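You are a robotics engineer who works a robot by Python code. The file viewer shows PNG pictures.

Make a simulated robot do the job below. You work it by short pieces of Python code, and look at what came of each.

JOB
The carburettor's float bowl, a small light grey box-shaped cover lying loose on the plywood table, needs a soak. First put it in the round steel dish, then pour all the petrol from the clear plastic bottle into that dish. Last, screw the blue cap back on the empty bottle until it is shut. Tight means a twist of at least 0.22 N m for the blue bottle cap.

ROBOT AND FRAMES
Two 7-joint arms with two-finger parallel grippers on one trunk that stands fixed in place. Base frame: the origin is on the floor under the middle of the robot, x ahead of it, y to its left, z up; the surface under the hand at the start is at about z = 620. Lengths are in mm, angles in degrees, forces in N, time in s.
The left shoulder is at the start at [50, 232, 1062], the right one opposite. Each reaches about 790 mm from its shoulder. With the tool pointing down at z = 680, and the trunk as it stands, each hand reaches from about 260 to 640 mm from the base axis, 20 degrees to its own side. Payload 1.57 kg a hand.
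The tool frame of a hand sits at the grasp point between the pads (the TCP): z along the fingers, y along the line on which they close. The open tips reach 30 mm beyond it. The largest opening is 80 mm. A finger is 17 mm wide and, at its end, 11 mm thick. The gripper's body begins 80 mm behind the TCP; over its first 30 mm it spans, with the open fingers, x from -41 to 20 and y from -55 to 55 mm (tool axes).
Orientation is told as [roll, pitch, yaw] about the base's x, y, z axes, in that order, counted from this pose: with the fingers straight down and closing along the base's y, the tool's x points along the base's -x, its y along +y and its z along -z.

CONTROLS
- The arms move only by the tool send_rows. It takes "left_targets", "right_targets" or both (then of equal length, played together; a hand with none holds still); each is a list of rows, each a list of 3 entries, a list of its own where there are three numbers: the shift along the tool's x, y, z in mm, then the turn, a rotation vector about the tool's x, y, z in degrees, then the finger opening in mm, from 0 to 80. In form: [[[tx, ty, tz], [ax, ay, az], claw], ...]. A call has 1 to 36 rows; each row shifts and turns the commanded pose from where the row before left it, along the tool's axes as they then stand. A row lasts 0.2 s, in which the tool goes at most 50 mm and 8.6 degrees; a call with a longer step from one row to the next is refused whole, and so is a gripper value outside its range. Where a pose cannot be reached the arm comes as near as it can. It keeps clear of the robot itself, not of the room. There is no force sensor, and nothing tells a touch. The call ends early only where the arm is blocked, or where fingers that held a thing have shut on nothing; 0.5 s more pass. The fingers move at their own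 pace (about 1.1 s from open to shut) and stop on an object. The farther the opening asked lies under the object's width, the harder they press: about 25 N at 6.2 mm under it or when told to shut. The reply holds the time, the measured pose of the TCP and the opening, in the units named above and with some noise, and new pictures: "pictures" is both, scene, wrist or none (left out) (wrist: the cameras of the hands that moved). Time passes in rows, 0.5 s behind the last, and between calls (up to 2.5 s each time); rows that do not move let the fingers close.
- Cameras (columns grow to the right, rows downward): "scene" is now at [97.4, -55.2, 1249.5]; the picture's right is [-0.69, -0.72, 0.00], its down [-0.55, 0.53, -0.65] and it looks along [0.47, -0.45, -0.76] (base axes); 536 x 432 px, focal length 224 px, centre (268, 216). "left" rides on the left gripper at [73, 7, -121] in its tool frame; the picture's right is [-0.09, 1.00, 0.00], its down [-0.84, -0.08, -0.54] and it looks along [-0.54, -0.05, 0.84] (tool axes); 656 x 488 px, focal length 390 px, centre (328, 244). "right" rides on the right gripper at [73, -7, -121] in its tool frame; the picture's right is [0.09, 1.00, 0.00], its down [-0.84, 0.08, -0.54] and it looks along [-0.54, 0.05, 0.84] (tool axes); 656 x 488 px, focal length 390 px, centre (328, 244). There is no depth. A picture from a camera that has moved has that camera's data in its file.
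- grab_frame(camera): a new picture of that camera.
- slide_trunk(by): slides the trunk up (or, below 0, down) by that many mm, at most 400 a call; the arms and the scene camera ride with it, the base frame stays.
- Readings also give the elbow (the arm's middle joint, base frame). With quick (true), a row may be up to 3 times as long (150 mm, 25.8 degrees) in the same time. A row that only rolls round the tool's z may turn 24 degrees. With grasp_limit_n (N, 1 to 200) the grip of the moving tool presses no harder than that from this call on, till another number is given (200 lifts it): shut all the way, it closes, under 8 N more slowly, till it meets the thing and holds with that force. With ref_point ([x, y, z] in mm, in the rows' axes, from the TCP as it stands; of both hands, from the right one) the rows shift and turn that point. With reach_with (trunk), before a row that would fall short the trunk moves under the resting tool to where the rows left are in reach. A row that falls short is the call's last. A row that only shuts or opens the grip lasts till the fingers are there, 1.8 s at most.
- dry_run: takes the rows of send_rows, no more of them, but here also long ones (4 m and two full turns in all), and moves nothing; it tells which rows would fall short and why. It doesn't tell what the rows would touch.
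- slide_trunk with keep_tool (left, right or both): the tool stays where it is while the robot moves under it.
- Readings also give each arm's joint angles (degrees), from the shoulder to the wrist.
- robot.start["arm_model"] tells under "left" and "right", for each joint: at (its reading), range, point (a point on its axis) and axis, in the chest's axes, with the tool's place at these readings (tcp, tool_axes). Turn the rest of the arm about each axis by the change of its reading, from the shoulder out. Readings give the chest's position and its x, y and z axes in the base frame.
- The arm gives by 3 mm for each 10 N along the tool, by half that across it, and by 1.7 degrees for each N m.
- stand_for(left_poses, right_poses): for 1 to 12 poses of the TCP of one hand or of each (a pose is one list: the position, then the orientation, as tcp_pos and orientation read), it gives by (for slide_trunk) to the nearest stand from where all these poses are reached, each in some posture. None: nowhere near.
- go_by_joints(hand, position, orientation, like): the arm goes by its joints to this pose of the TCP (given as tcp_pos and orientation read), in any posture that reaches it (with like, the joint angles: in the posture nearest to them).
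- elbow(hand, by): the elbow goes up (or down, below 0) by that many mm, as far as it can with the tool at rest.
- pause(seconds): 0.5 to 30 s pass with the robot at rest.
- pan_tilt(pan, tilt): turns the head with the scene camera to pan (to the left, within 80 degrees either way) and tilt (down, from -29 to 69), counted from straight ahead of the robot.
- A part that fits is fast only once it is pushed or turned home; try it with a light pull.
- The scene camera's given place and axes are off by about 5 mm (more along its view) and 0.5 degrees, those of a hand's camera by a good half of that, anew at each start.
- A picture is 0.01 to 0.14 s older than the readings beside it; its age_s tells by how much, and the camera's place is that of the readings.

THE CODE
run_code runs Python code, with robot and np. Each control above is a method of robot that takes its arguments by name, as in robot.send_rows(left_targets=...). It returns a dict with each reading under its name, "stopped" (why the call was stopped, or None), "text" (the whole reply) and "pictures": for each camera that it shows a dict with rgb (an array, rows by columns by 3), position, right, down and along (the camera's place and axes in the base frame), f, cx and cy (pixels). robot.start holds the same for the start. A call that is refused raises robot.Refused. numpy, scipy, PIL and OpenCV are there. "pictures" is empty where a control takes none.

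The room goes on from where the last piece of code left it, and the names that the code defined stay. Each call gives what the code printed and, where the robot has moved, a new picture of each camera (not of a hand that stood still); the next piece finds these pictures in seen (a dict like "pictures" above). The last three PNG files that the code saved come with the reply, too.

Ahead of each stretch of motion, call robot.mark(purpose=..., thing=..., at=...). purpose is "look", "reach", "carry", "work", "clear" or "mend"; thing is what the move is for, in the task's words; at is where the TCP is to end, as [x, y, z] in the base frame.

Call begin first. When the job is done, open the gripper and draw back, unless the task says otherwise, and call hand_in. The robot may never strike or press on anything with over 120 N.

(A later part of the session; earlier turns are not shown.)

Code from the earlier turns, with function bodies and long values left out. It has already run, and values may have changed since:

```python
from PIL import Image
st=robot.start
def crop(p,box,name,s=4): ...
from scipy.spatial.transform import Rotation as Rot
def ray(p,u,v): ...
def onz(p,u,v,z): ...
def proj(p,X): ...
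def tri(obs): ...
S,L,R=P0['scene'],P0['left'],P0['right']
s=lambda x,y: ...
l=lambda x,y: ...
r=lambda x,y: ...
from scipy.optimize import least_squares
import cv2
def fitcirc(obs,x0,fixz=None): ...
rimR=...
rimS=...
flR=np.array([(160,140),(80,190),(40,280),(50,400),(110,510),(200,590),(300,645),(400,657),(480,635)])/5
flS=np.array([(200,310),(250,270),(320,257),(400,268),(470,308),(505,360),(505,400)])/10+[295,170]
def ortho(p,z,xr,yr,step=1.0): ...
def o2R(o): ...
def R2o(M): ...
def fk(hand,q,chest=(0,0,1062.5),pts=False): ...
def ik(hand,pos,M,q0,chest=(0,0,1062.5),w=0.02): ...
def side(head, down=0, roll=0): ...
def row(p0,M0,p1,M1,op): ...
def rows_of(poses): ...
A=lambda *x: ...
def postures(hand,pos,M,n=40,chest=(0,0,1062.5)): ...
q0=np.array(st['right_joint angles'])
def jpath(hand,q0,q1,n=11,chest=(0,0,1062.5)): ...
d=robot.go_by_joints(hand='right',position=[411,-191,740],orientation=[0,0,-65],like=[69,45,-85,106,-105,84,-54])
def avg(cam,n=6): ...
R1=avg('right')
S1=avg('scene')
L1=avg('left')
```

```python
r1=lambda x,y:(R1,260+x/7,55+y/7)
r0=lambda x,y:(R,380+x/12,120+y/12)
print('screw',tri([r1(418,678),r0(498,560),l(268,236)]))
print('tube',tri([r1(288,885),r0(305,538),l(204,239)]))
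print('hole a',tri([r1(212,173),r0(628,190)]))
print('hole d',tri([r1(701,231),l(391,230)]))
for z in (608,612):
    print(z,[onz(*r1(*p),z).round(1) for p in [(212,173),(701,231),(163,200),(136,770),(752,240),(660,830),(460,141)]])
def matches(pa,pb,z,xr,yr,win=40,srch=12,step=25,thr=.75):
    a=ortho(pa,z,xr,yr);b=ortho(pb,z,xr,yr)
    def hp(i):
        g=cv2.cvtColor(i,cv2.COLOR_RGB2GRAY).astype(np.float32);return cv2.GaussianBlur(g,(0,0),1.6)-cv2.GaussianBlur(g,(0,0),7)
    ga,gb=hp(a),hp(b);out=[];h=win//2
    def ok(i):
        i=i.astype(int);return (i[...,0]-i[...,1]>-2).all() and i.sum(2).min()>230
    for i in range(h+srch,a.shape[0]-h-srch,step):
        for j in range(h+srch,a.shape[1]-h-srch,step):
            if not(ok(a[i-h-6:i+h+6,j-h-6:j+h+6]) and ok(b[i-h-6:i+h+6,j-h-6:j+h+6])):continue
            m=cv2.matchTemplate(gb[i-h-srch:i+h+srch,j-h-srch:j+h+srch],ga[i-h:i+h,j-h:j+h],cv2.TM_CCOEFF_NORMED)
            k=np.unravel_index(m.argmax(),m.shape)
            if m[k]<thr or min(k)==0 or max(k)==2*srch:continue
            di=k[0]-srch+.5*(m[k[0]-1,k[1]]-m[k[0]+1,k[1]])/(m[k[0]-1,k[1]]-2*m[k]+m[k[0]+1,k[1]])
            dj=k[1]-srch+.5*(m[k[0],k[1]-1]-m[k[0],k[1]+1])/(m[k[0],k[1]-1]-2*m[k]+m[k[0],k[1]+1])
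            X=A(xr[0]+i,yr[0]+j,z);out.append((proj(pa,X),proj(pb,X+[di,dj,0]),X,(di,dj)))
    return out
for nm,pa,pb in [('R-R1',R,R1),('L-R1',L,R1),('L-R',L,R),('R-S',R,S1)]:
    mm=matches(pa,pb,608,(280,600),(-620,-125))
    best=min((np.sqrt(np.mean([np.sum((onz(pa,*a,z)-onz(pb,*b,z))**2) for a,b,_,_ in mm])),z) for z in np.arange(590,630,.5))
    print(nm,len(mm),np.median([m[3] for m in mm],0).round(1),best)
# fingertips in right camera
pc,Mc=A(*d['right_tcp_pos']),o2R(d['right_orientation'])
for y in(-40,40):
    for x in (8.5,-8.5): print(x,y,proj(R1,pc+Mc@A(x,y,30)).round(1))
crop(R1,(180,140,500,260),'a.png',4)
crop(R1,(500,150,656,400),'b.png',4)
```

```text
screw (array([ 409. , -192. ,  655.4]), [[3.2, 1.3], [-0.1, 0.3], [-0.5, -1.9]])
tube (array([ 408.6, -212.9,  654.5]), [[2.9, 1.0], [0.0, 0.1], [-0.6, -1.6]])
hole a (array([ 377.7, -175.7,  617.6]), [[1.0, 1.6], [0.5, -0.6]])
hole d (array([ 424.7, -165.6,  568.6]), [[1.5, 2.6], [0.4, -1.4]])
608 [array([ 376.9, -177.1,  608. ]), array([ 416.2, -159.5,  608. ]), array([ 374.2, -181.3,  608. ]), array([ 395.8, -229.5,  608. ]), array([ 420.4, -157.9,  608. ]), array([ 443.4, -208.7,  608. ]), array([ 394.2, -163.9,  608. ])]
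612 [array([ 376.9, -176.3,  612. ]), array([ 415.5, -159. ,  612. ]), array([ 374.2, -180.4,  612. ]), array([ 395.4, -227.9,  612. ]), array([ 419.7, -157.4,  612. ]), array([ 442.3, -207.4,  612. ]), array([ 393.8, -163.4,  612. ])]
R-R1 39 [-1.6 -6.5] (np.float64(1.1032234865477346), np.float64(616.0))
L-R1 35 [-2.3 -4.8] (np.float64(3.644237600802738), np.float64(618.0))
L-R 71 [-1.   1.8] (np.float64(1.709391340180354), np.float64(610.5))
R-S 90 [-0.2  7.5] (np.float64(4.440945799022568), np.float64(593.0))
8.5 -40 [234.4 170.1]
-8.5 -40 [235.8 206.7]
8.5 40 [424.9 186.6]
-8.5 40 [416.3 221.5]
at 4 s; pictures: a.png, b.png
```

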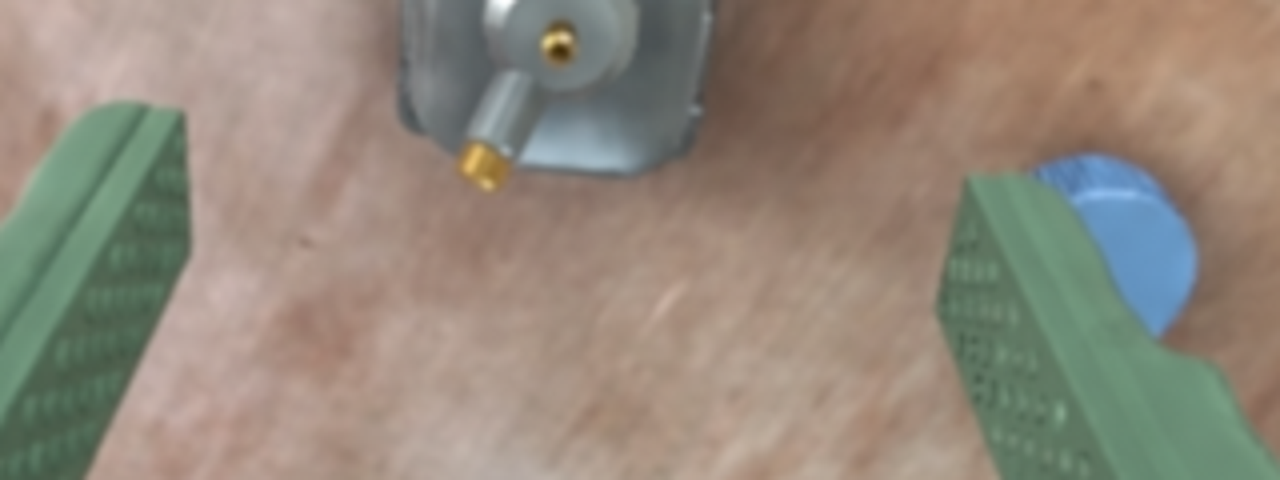

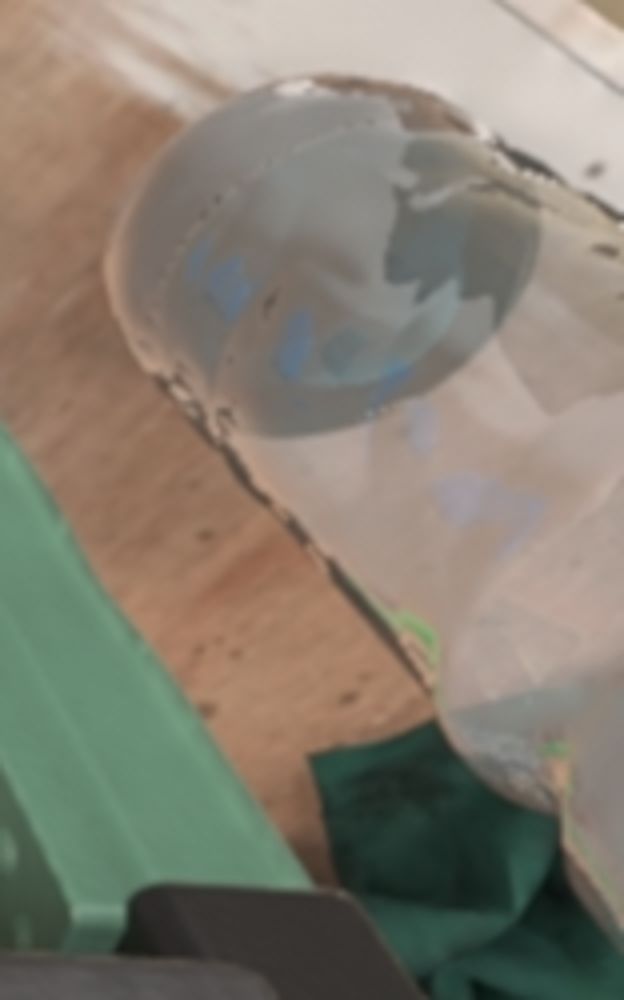

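```python
crop(L1,(180,140,500,260),'a.png',4)
def corr(p,c):
    B=np.stack([p['right'],p['down'],p['along']],1);q=dict(p)
    q['position']=np.array(p['position'])+B@c[:3]
    B2=B@Rot.from_rotvec(np.radians(c[3:6])).as_matrix()
    q['right'],q['down'],q['along']=B2.T
    return q
for p,n in((R,'right'),(R1,'right'),(L,'left'),(L1,'left'),(S,'scene'),(S1,'scene')):p['cam']=n
MM=[]
def addm(pa,pb,xr=(280,640),yr=(-640,-125),z=614,**k):
    mm=matches(pa,pb,z,xr,yr,**k)
    if len(mm)>3: MM.append((pa,pb,np.array([m[0] for m in mm]),np.array([m[1] for m in mm])))
    print(len(mm))
for pa,pb in [(R,R1),(L,R1),(L,R),(R,S),(L,S),(R1,S)]:addm(pa,pb)
```

```text
38
34
71
97
82
27
at 4 s; pictures: a.png
```

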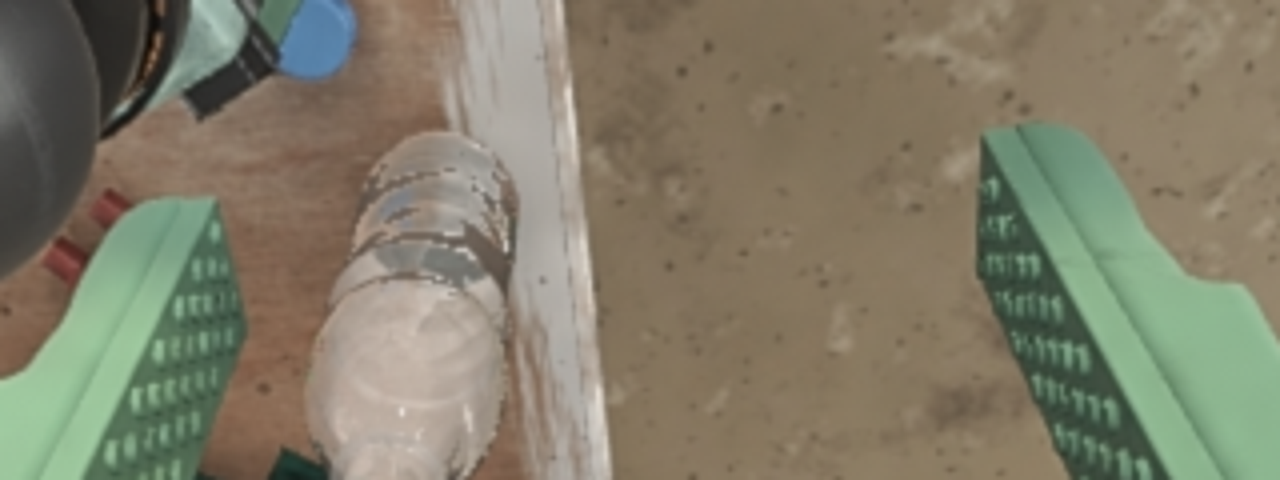

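```python
def onzN(p,uv,z):
    D=np.array(p['along'])+np.outer((uv[:,0]-p['cx'])/p['f'],p['right'])+np.outer((uv[:,1]-p['cy'])/p['f'],p['down'])
    o=np.array(p['position']);return o+D*((z-o[2])/D[:,2])[:,None]
tipR=np.array([(185,109),(193,252),(965,175),(935,313)])/4+[180,140]
tipL=np.array([(218,197),(248,333),(980,130),(976,274)])/4+[180,140]
TIPS=[(R1,pc,Mc,80.3,tipR),(L1,A(*d['left_tcp_pos']),o2R(d['left_orientation']),79.9,tipL)]
PTS=[[r1(418,678),r0(498,560),l(268,236)],[r1(288,885),r0(305,538),l(204,239)],[s(306,362),l(421,1003),r(486,1082)]]
CI={'right':0,'left':1,'scene':2}
def solve():
    global CAL,ZT
    views=[]
    for m in MM:
        for p in m[:2]:
            if not any(p is v for v in views):views.append(p)
    def res(x):
        C=lambda p:corr(p,x[6*CI[p['cam']]:6*CI[p['cam']]+6]+sum([x[22+6*i:28+6*i] for i,v in enumerate(views) if v is p],np.zeros(6)))
        z=x[18];out=[x[:18]/np.r_[[2,2,3,.25,.25,.25]*2,4,4,7,.45,.45,.45],(x[19:22]-[8.5,0,30])/[.7,.7,1.],x[22:]/np.tile([.4,.4,.4,.06,.06,.06],len(views))]
        for pa,pb,a,b in MM:
            out.append((proj(C(pb),onzN(C(pa),a,z))-b).ravel()/1.0)
        for p,tp,M,op,uv in TIPS:
            X=np.array([tp+M@A(sx*x[19],sy*(op/2+x[20]),x[21]) for sy in(-1,1) for sx in(1,-1)])
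            out.append((proj(corr(p,x[6*CI[p['cam']]:6*CI[p['cam']]+6]),X)-uv).ravel()/1.)
        return np.concatenate(out)
    f=least_squares(res,np.r_[np.zeros(18),614,8.5,0,30,np.zeros(6*len(views))],loss='soft_l1',f_scale=1.5)
    CAL={k:f.x[6*i:6*i+6] for k,i in CI.items()};ZT=f.x[18]
    sd=np.sqrt(np.diag(np.linalg.inv(f.jac.T@f.jac)))
    for k,i in CI.items():print(k,CAL[k].round(2),sd[6*i:6*i+6].round(2))
    print('z',ZT.round(1),sd[18].round(1),'tip',f.x[19:22].round(2),'med res',np.median(np.abs(f.fun)).round(2))
solve()
C=lambda p:corr(p,CAL[p['cam']])
ctri=lambda obs:tri([(C(p),u,v) for p,u,v in obs])
for o in PTS:print(ctri(o))
print('hole a',ctri([r1(212,173),r0(628,190)]))
print('cap top',ctri([s(478,559),l(347,516),r(293,496)]))
print([onz(C(R1),*r1(*p)[1:],ZT+3).round(1) for p in [(212,173),(701,231),(163,200),(136,770),(752,240),(660,830),(460,141)]])
print([onz(C(L),*l(*p)[1:],ZT+3).round(1) for p in [(319,97),(175,197),(261,325),(406,232)]])
print('rim',fitcirc([(C(R),rimR),(C(S),rimS)],[340,-680,660,75]))
print('floor',fitcirc([(C(R),flR),(C(S),flS)],[340,-680,615,60]),fitcirc([(C(R),flR),(C(S),flS)],[340,-680,615,60],ZT+2))
```

```text
right [ 2.34  1.09  2.76  0.05 -0.04  0.12] [0.43 0.61 1.46 0.11 0.11 0.13]
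left [ 0.03  0.32 -0.27  0.13 -0.03  0.03] [0.45 0.63 1.69 0.12 0.12 0.12]
scene [ 1.68 -0.67 -8.69  0.54  0.14  0.19] [2.96 3.2  2.47 0.24 0.22 0.2 ]
z 617.5 1.7 tip [ 8.25  0.2  30.12] med res 0.06
(array([ 409.3, -191.2,  658.8]), [[0.0, -0.4], [-0.2, 0.4], [-0.1, -0.3]])
(array([ 408.9, -211.8,  657.6]), [[-0.3, -0.3], [-0.1, 0.2], [0.0, -0.0]])
(array([ 586.3, -151.9,  831.1]), [[-0.3, -0.1], [-0.3, -0.3], [-0.1, -0.2]])
hole a (array([ 379.7, -175. ,  619.8]), [[-0.1, -0.3], [-0.1, 0.1]])
cap top (array([ 510.4, -190.1,  629.9]), [[-0.2, 0.1], [-0.3, -0.3], [-0.2, 0.2]])
[array([ 379.8, -175. ,  620.5]), array([ 416.9, -158.4,  620.5]), array([ 377.3, -178.8,  620.5]), array([ 397.6, -224.4,  620.5]), array([ 421. , -156.9,  620.5]), array([ 442.5, -204.9,  620.5]), array([ 396.2, -162.6,  620.5])]
[array([ 375.5, -174.6,  620.5]), array([ 400.6, -228.5,  620.5]), array([ 443.7, -208.9,  620.5]), array([ 418.4, -153.4,  620.5])]
rim (array([ 356.6, -643. ,  665.8,   76. ]), np.float64(0.6390938722778717))
floor (array([ 357.1, -648. ,  617.4,   60.3]), np.float64(0.36035634049646736)) (array([ 356.6, -646.6,  828.9,   60. ]), np.float64(0.3640386009244594))
at 4 s; pictures: none, as the robot has not moved
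```

```python
from scipy.spatial.transform import Slerp
cur={'right':(A(411,-191,740),o2R([0,0,-65]),80.),'left':(A(404.4,-74.2,1063.7),o2R([-.1,0,.1]),80.)}
def meas(d,h):return A(*d[h+'_tcp_pos']),o2R(d[h+'_orientation']),d[h+'_opening']
def lerp(a,b,t):
    return (a[0]+(b[0]-a[0])*t,a[1]@Rot.from_rotvec(Rot.from_matrix(a[1].T@b[1]).as_rotvec()*t).as_matrix(),a[2]+(b[2]-a[2])*t)
def ease(n,k=2):
    v=np.minimum(1,np.minimum(np.arange(n)+1,n-np.arange(n))/(k+1.));return np.cumsum(v)/v.sum()
def line(a,b,n,k=2):return [lerp(a,b,t) for t in ease(n,k)]
def go(right=None,left=None,dry=False,**k):
    global d
    kw={}
    for h,P in(('right',right),('left',left)):
        if P is not None:kw[h+'_targets']=rows_of([cur[h]]+P)
    if dry:
        for n,v in kw.items():print(n,len(v),'max',max(np.linalg.norm(r[0]) for r in v).round(1),max(np.linalg.norm(r[1]) for r in v).round(1))
        print(robot.dry_run(**kw)['text']);return
    d=robot.send_rows(**kw,**k)
    print('t',d['clock'],'stopped',d['stopped'],'chest',d['chest position'])
    for h,P in(('right',right),('left',left)):
        if P is not None:
            cur[h]=P[-1];print(h,'cmd',P[-1][0].round(1),R2o(P[-1][1]).round(1),'meas',d[h+'_tcp_pos'],d[h+'_orientation'],d[h+'_opening'],'q',d[h+'_joint angles'],'el',d[h+'_elbow'],'rot err',np.degrees(Rot.from_matrix(o2R(d[h+'_orientation'])@P[-1][1].T).as_rotvec()).round(2))
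    if d['stopped']:print(d['text'])
    return d
robot.mark(purpose='reach',thing="carburettor's float bowl",at=[409.5,-191.3,655])
G=(A(409.3,-191.8,655),o2R([0,0,-65.8]),64.)
P=line(cur['right'],G,5)+[(G[0],G[1],0.)]
go(right=P,grasp_limit_n=22);print(d['text'])
```

```text
t 6.2 stopped None chest [0.2, -0.4, 1062.5]
right cmd [ 409.3 -191.8  655. ] [  0.    0.  -65.8] meas [409.9, -191.8, 655.9] [-0.2, -0.1, -66.0] 43.5 q [60.2, 41.8, -88.4, 97.3, -114.9, 75.3, -55.6] el [253.1, -412.8, 948.9] rot err [-0.17  0.14 -0.2 ]
clock: 6.2
left_tcp_pos: [404.5, -74.2, 1063.7]
left_orientation: [-0.1, 0.0, 0.1]
left_opening: 79.9
left_joint angles: [117.0, -5.5, -84.1, 63.6, -66.7, 104.0, -106.4]
left_elbow: [306.9, 186.3, 1197.8]
right_tcp_pos: [409.9, -191.8, 655.9]
right_orientation: [-0.2, -0.1, -66.0]
right_opening: 43.5
right_joint angles: [60.2, 41.8, -88.4, 97.3, -114.9, 75.3, -55.6]
right_elbow: [253.1, -412.8, 948.9]
right joints allow a turn about the tool's z of: [260.0, -120.0]
trunk travel left (down, up): [-231.0, 212.0]
chest position: [0.2, -0.4, 1062.5]
chest axes: [[1.0, 0.0, 0.0], [0.0, 1.0, 0.0], [0.0, 0.0, 1.0]]
head pan, tilt: [-43.9, 49.7]
at 6 s; pictures: scene, right
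```

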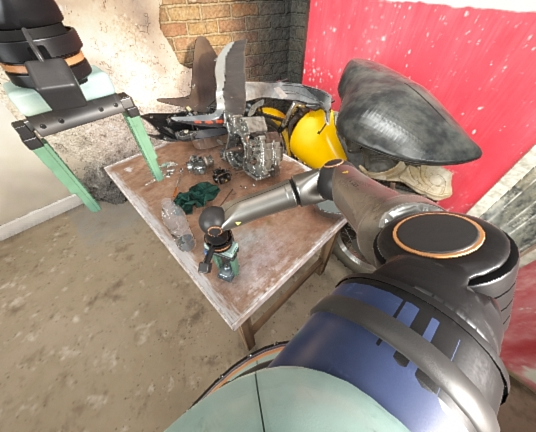

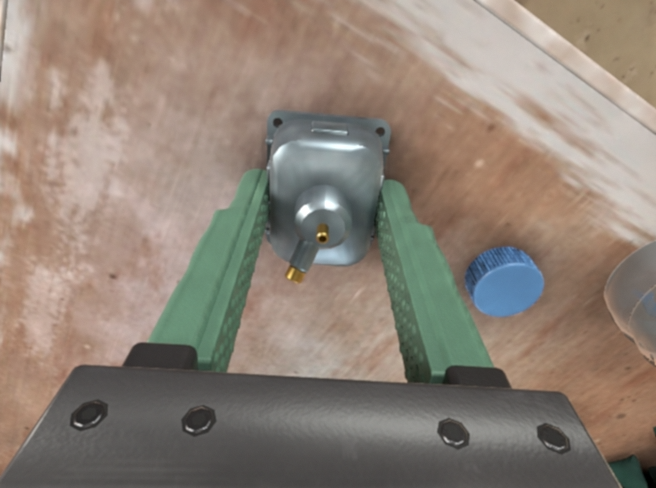

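```python
def snap(cam,n=5):
    p=avg(cam,n);p['cam']=cam;return p
R2=snap('right')
from scipy.interpolate import BSpline
def curve(ctrl,M0,M1,o0,o1,n,k=3,rw=(0,1),ow=(0,1)):
    ctrl=np.array(ctrl,float);deg=min(2,len(ctrl)-1)
    kn=np.r_[[0]*deg,np.linspace(0,1,len(ctrl)-deg+1),[1]*deg];B=BSpline(kn,ctrl,deg)(np.linspace(0,1,2000))
    sL=np.r_[0,np.cumsum(np.linalg.norm(np.diff(B,axis=0),axis=1))];sL/=sL[-1];out=[]
    for t in ease(n,k):
        p=np.array([np.interp(t,sL,B[:,i]) for i in range(3)])
        u=np.clip((t-rw[0])/(rw[1]-rw[0]),0,1);w=np.clip((t-ow[0])/(ow[1]-ow[0]),0,1)
        out.append((p,lerp((p,M0,0),(p,M1,0),u)[1],o0+(o1-o0)*w))
    return out
c=cur['right']
P=curve([c[0],c[0]+[0,0,95],(385,-420,755),(357,-645,755),(357,-645,728)],c[1],o2R([0,0,-120]),0,0,17,rw=(.08,.97))
go(right=P,dry=True)
robot.mark(purpose='carry',thing="carburettor's float bowl",at=[357,-645,659])
go(right=P)
R3=snap('right')
crop(R2,(455,235,555,330),'a.png',9)
```

```text
right_targets 17 max 37.3 4.3
every row is in reach
t 7.7 stopped stopped in row 6 (right hand): the held thing left the tool; the commanded pose is now the measured one chest [0.3, -0.3, 1062.5]
right cmd [ 357. -645.  728.] [   0.    0. -120.] meas [402.6, -266.8, 745.9] [-0.2, 0.1, -76.3] 17.7 q [66.5, 58.6, -81.5, 109.0, -105.1, 83.0, -53.4] el [207.6, -470.3, 997.8] rot err [ 0.13  0.19 43.7 ]
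clock: 7.7
left_tcp_pos: [404.6, -74.2, 1063.6]
left_orientation: [-0.2, 0.0, 0.1]
left_opening: 79.9
left_joint angles: [117.0, -5.5, -84.1, 63.6, -66.7, 104.0, -106.4]
left_elbow: [306.9, 186.3, 1197.8]
right_tcp_pos: [402.6, -266.8, 745.9]
right_orientation: [-0.2, 0.1, -76.3]
right_opening: 17.7
right_joint angles: [66.5, 58.6, -81.5, 109.0, -105.1, 83.0, -53.4]
right_elbow: [207.6, -470.3, 997.8]
right joints allow a turn about the tool's z of: [230.0, -120.0]
trunk travel left (down, up): [-231.0, 212.0]
chest position: [0.3, -0.3, 1062.5]
chest axes: [[1.0, -0.0001, -0.0002], [0.0001, 1.0, -0.0002], [0.0002, 0.0002, 1.0]]
head pan, tilt: [-43.9, 49.7]
stopped in row 6 (right hand): the held thing left the tool; the commanded pose is now the measured one
at 8 s; pictures: scene, right, a.png
```

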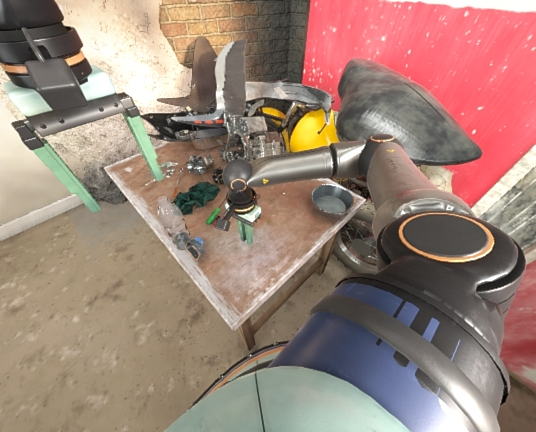

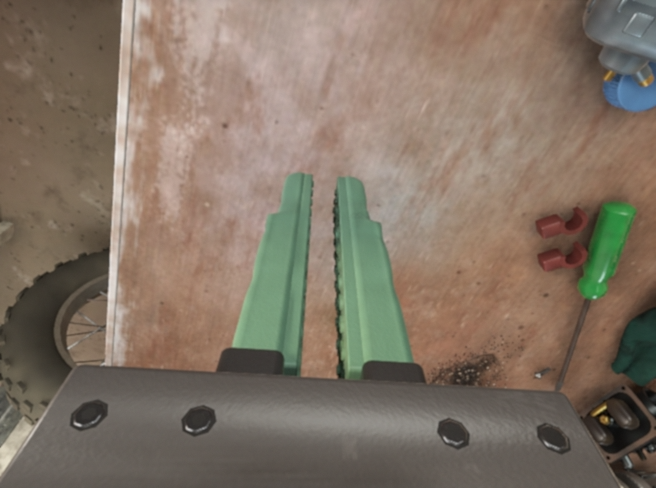

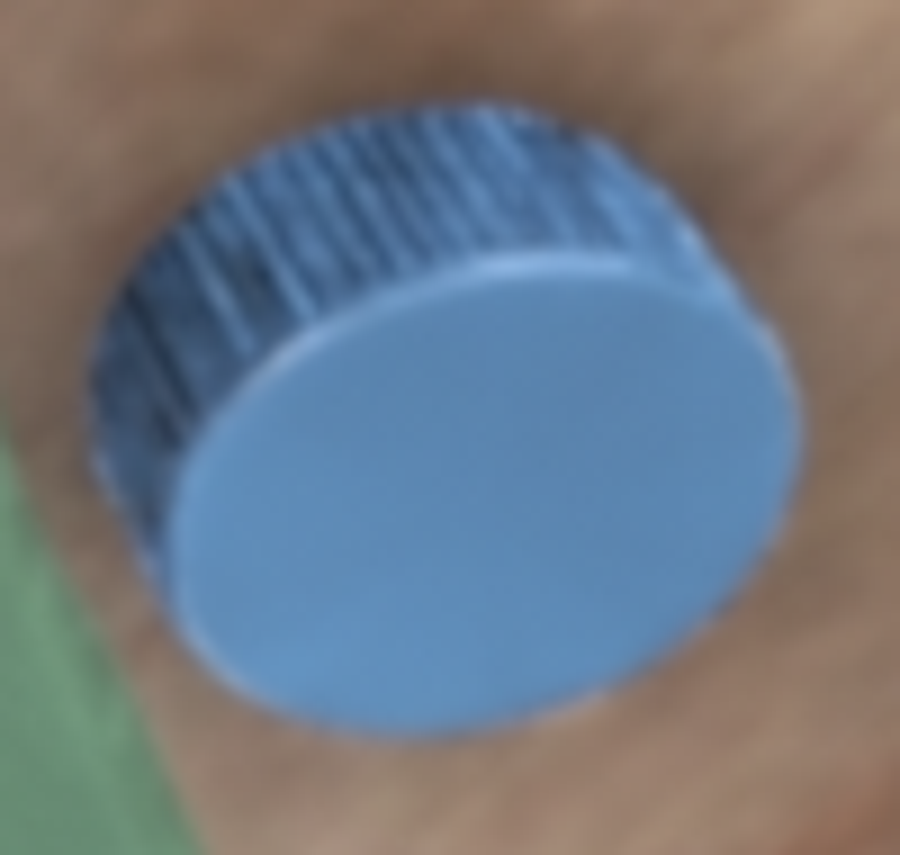

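```python
cur['right']=meas(d,'right')
L3=snap('left');S3=snap('scene');R3=snap('right')
crop(L3,(220,100,330,290),'a.png',6)
crop(R3,(556,0,656,130),'b.png',8)
crop(S3,(150,185,230,275),'c.png',10)
```

```text
at 8 s; pictures: a.png, b.png, c.png
```

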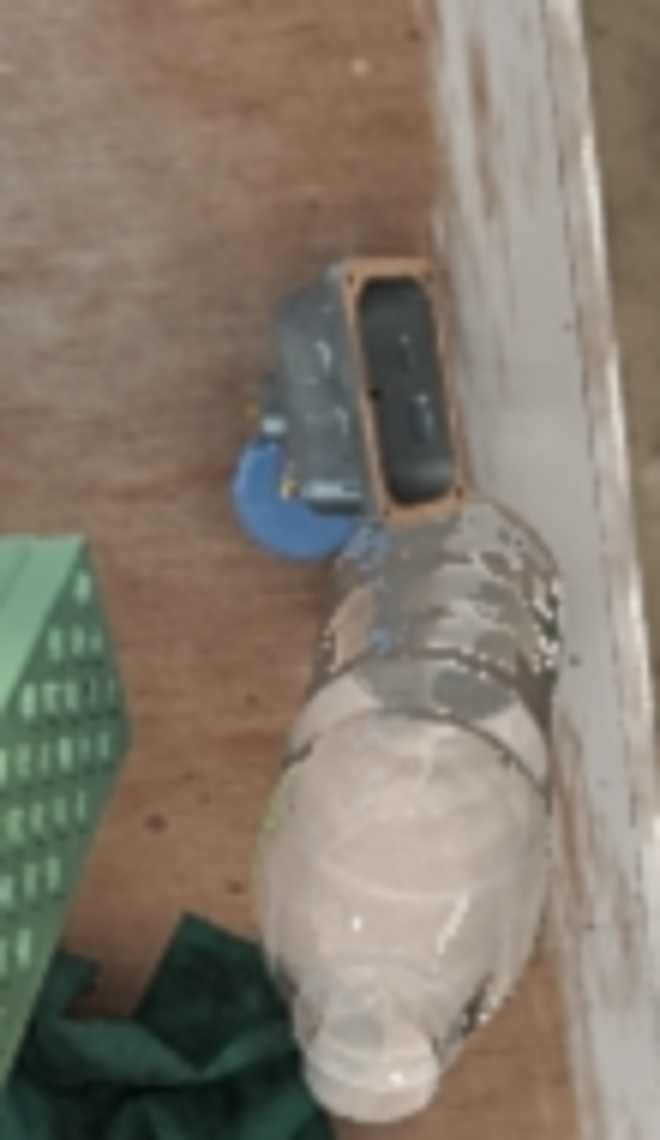

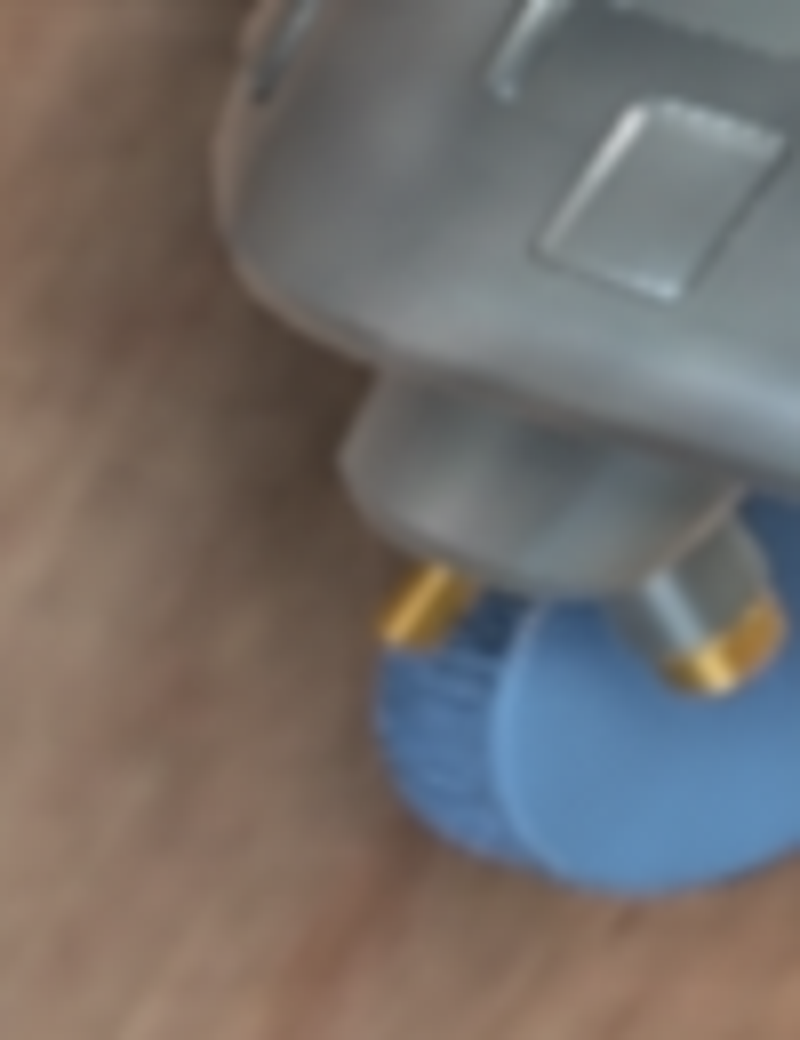

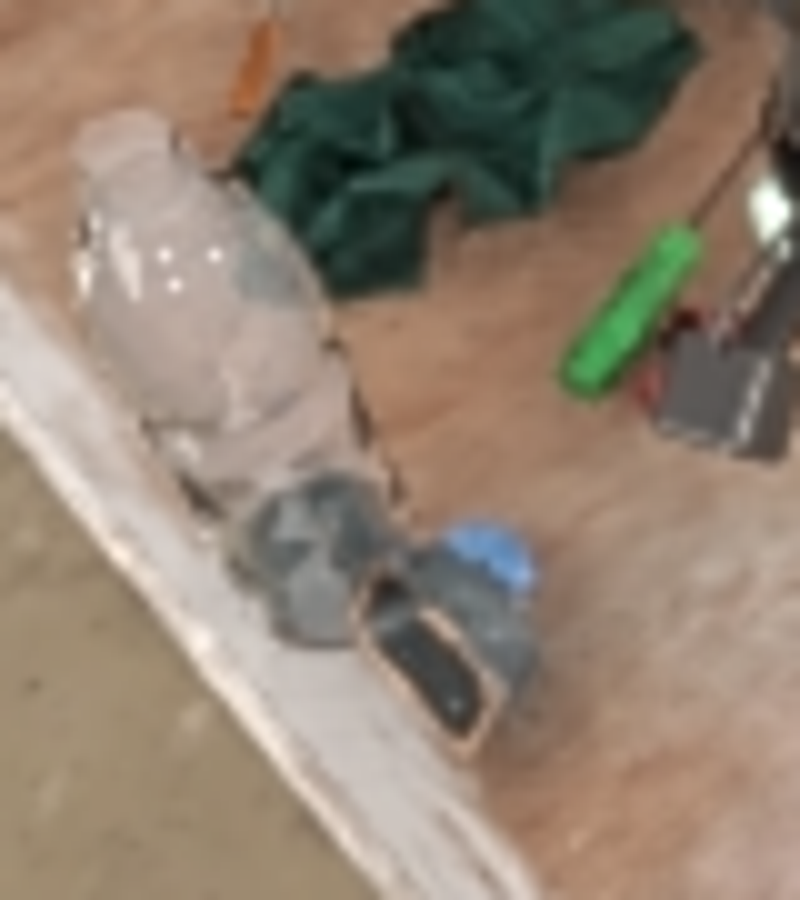

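```python
l3=lambda x,y:(L3,220+x/6,100+y/6)
s3=lambda x,y:(S3,150+x/10,185+y/10)
r3=lambda x,y:(R3,556+x/8,y/8)
print('A',ctri([l3(343,259),s3(505,690)]))
print('B',ctri([l3(432,259),s3(465,760)]))
print('C',ctri([l3(470,505),s3(352,620)]))
print('D',ctri([l3(380,527),s3(390,555)]))
print('screw',ctri([l3(248,411),r3(405,635)]))
print('tube',ctri([l3(288,489),r3(735,660)]))
print('mouth',ctri([l3(368,1085),s3(122,135)]))
print('cap',onz(C(L3),*l3(300,495)[1:],630),onz(C(R3),*r3(740,720)[1:],630))
L4=snap('left');crop(L4,(220,100,330,290),'a.png',6);crop(L,(220,100,330,290),'b.png',6)
print(np.abs(L4['rgb'].astype(int)-L3['rgb']).max())
```

```text
A (array([ 494.6, -154.2,  662.6]), [[-0.5, 0.0], [-0.2, 0.2]])
B (array([ 509.6, -138.5,  621.1]), [[-0.0, -0.0], [-0.0, 0.0]])
C (array([ 567.1, -136.5,  640. ]), [[-0.7, 0.0], [-0.3, 0.2]])
D (array([ 558.6, -154.7,  668.2]), [[-0.3, 0.0], [-0.1, 0.1]])
screw (array([ 539.7, -187.8,  632.5]), [[0.2, -0.4], [0.2, 1.1]])
tube (array([ 561. , -181.5,  634.1]), [[0.1, -0.1], [0.0, 0.4]])
mouth (array([ 604.1, -148.1,  827.8]), [[-0.1, -0.0], [-0.1, 0.0]])
cap [ 564.7811674  -179.67372972  630.        ] [ 567.40663335 -184.09970384  630.        ]
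5
at 8 s; pictures: a.png, b.png
```

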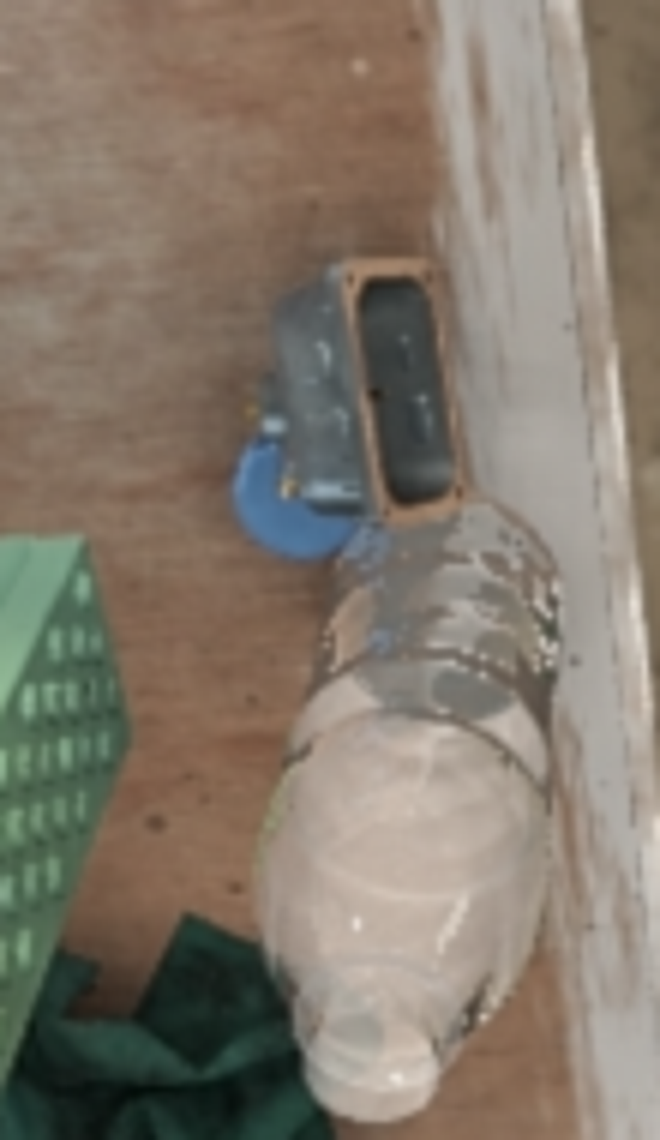

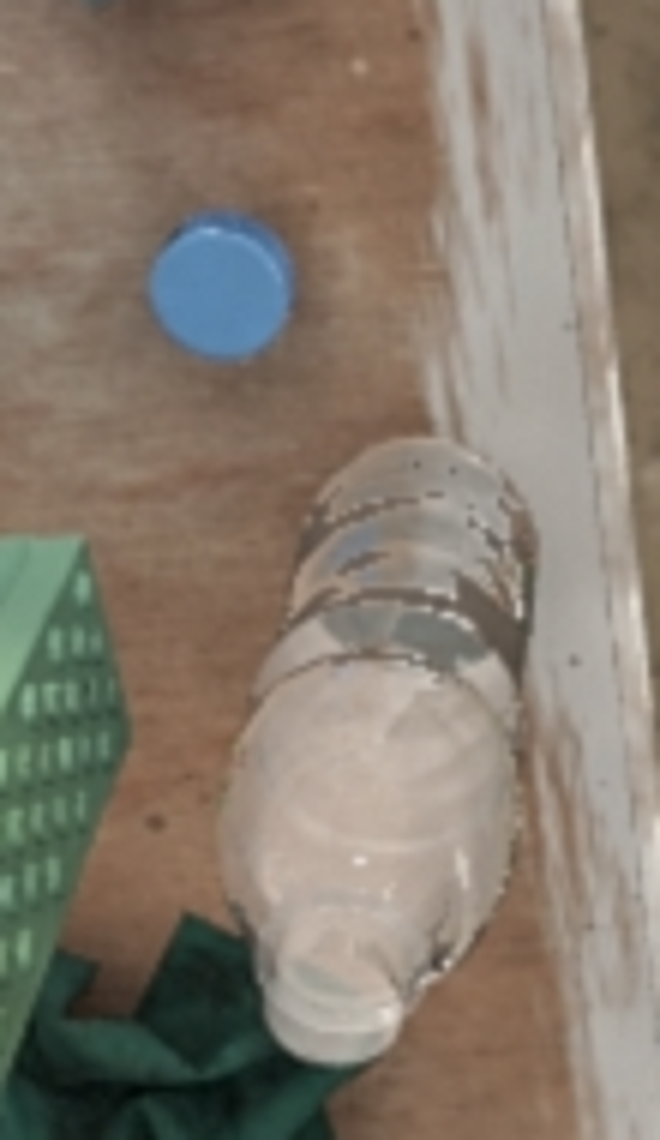

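```python
R4=snap('right');S4=snap('scene',12)
obs=[(A(-30,23.5,0),[l3(343,259),s3(505,690)]),(A(-30,-23.5,0),[l3(432,259),s3(465,760)]),(A(30,-23.5,0),[l3(470,505),s3(352,620)]),(A(30,23.5,0),[l3(380,527),s3(390,555)]),(A(0,0,41),[l3(248,411),r3(405,635)]),(A(18.6,-8.8,40),[l3(288,489),r3(735,660)])]
for sg in(1,-1):
    def res(x):
        M=Rot.from_rotvec(x[3:]).as_matrix()
        return np.concatenate([proj(C(p),x[:3]+M@(X*[1,sg if X[2]==0 else 1,1]))-[u,v] for X,oo in obs for p,u,v in oo])
    f=least_squares(res,[532,-146,648,1.9,0,0]);print(sg,f.x[:3].round(1),np.sqrt((f.fun**2).mean()).round(2));print(Rot.from_rotvec(f.x[3:]).as_matrix().T.round(3))
    if sg==1:Bp,BM=f.x[:3],Rot.from_rotvec(f.x[3:]).as_matrix();print(f.fun.round(1))
for X,_ in obs:print(X,(Bp+BM@X).round(1))
def over(p,box,sc,polys,name):
    im=Image.fromarray(p['rgb']).crop(box);im=np.array(im.resize((im.width*sc,im.height*sc),Image.BICUBIC))
    for X in polys:
        q=((proj(C(p),X)-box[:2])*sc).round().astype(np.int32);cv2.polylines(im,[q],True,(255,0,0),1,cv2.LINE_AA)
    Image.fromarray(im).save(name)
rect=lambda a,b,w:np.array([(-a,b,w),(a,b,w),(a,-b,w),(-a,-b,w)])
pl=[Bp+X@BM.T for X in (rect(30,23.5,0),rect(25,19,26),np.array([(0,0,26),(0,0,41)]))]
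over(L4,(240,125,320,205),12,pl,'a.png');over(S4,(175,225,215,270),20,pl,'b.png');over(R4,(276,0,656,260),3,pl,'c.png')
```

```text
1 [ 533.8 -147.6  643.3] 1.18
[[ 0.915  0.053  0.4  ]
 [-0.364 -0.322  0.874]
 [ 0.176 -0.945 -0.275]]
[-1.1 -0.   0.7  0.8 -1.1  1.4  0.7 -0.  -1.5  0.4  0.2  0.2 -0.7 -1.6
 -0.1  0.   1.4  0.3  3.4 -0.7  0.2 -0.6 -2.6 -0. ]
-1 [ 543.4 -149.3  616.4] 3.38
[[ 0.859  0.14   0.492]
 [-0.491  0.493  0.718]
 [-0.142 -0.859  0.492]]
[-30.   23.5   0. ] [ 497.9 -156.8  651.8]
[-30.  -23.5   0. ] [ 515.  -141.6  610.8]
[ 30.  -23.5   0. ] [ 569.8 -138.4  634.8]
[30.  23.5  0. ] [ 552.7 -153.6  675.9]
[ 0.  0. 41.] [ 541.  -186.4  632. ]
[18.6 -8.8 40. ] [ 561.1 -181.6  632.1]
at 8 s; pictures: a.png, b.png, c.png
```

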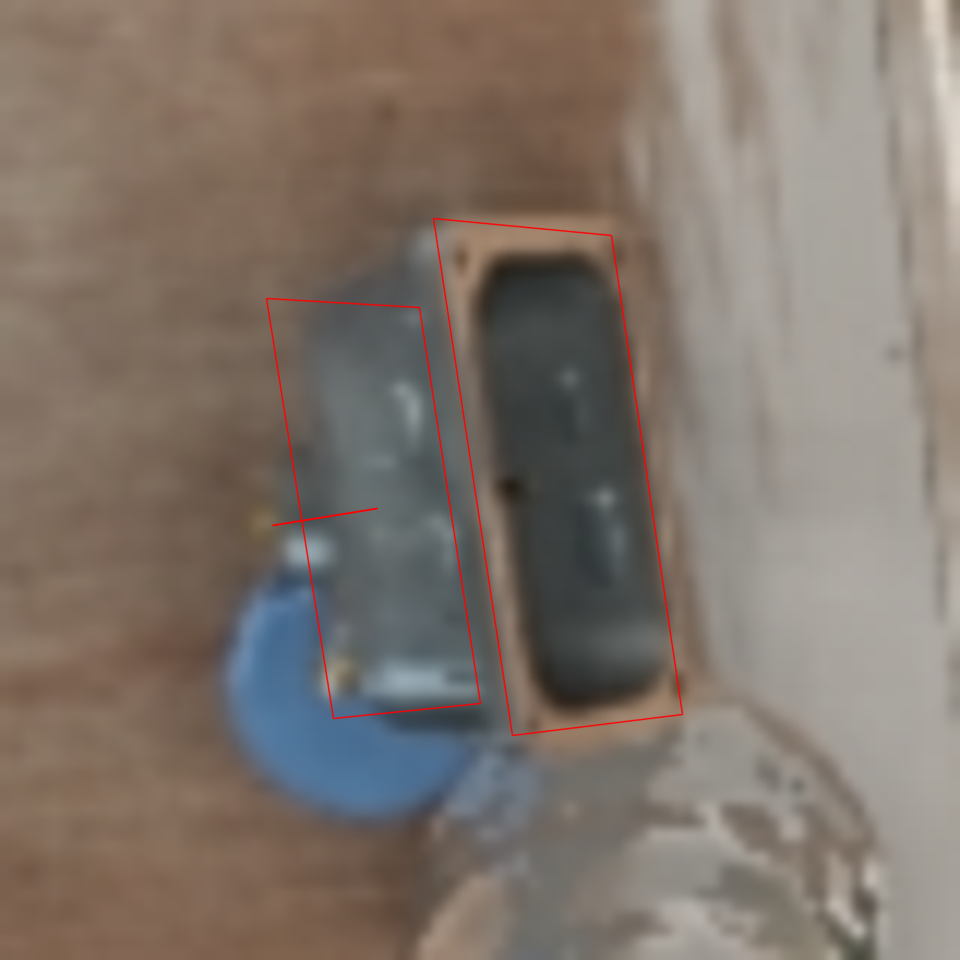

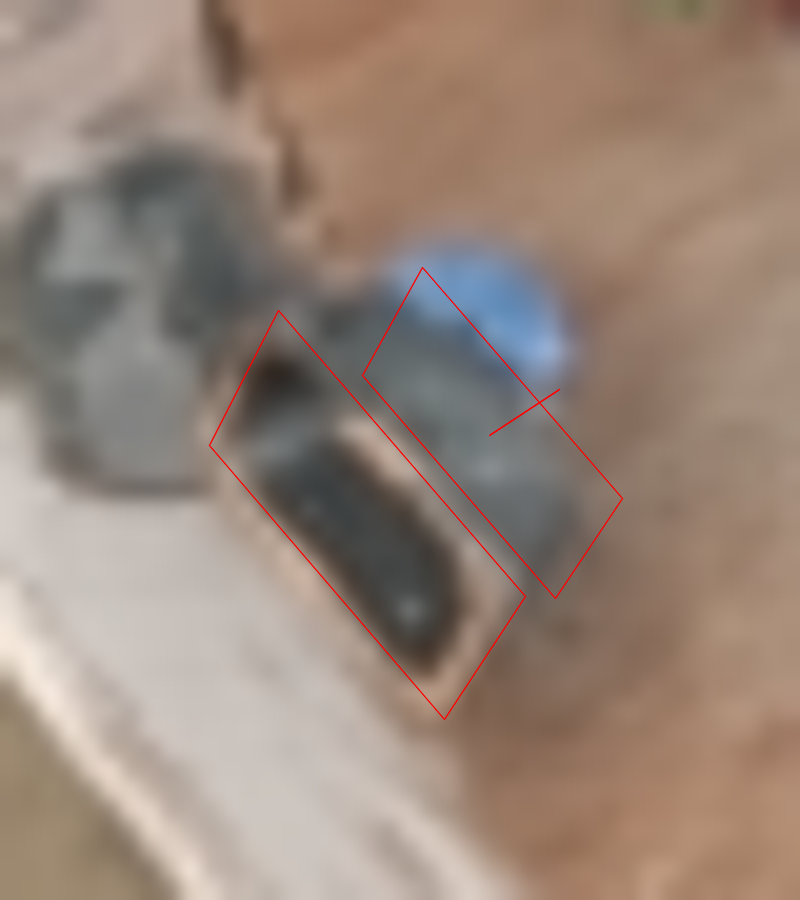

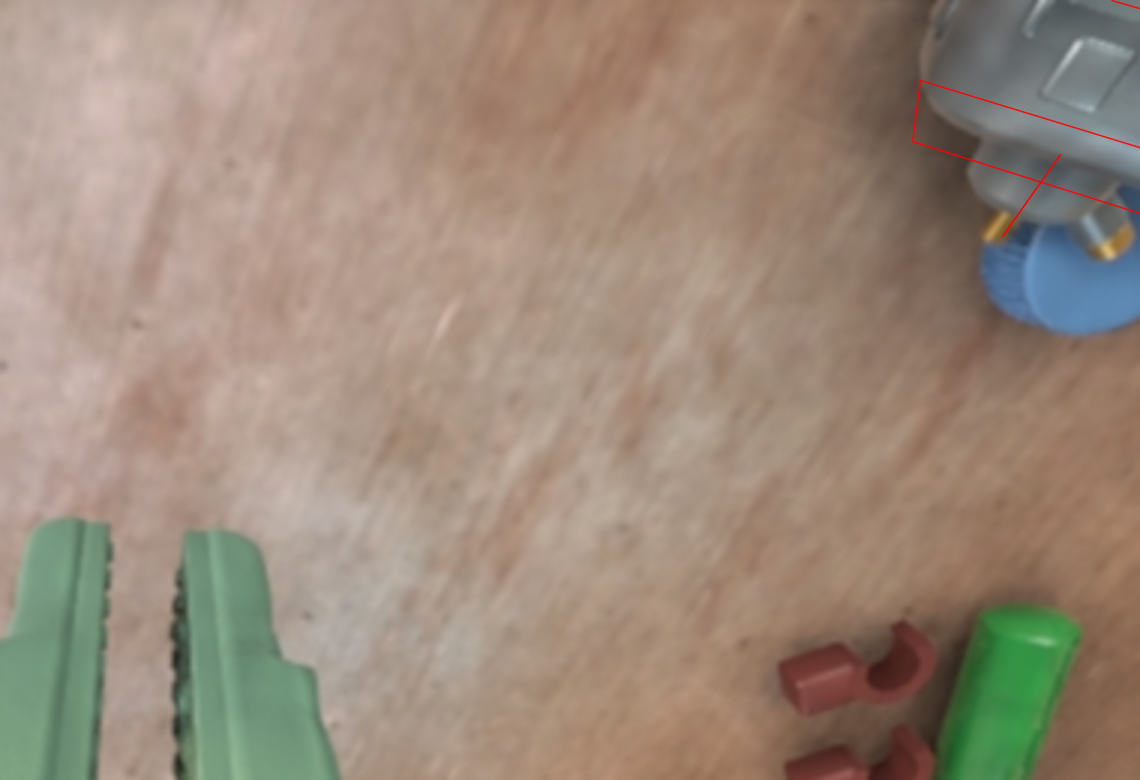

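```python
robot.mark(purpose='mend',thing="carburettor's float bowl",at=[402.6,-266.8,745.9])
d=robot.pause(seconds=1);print(d['text'])
L5=snap('left');S5=snap('scene',10);R5=snap('right')
over(L5,(240,125,320,205),12,pl,'a.png');over(S5,(175,225,215,270),20,pl,'b.png');over(R5,(276,0,656,260),3,pl,'c.png')
```

```text
clock: 9.1
left_tcp_pos: [404.5, -74.2, 1063.7]
left_orientation: [-0.1, 0.0, 0.1]
left_opening: 79.9
left_joint angles: [117.0, -5.5, -84.1, 63.6, -66.7, 104.0, -106.4]
left_elbow: [306.9, 186.3, 1197.8]
right_tcp_pos: [402.5, -266.8, 745.9]
right_orientation: [-0.2, 0.1, -76.3]
right_opening: 0.0
right_joint angles: [66.5, 58.6, -81.5, 109.0, -105.1, 83.0, -53.4]
right_elbow: [207.6, -470.3, 997.8]
trunk travel left (down, up): [-231.0, 212.0]
chest position: [0.2, -0.4, 1062.5]
chest axes: [[1.0, 0.0, 0.0], [0.0, 1.0, 0.0], [0.0, 0.0, 1.0]]
head pan, tilt: [-43.9, 49.7]
at 9 s; pictures: scene, right, a.png, b.png, c.png
```

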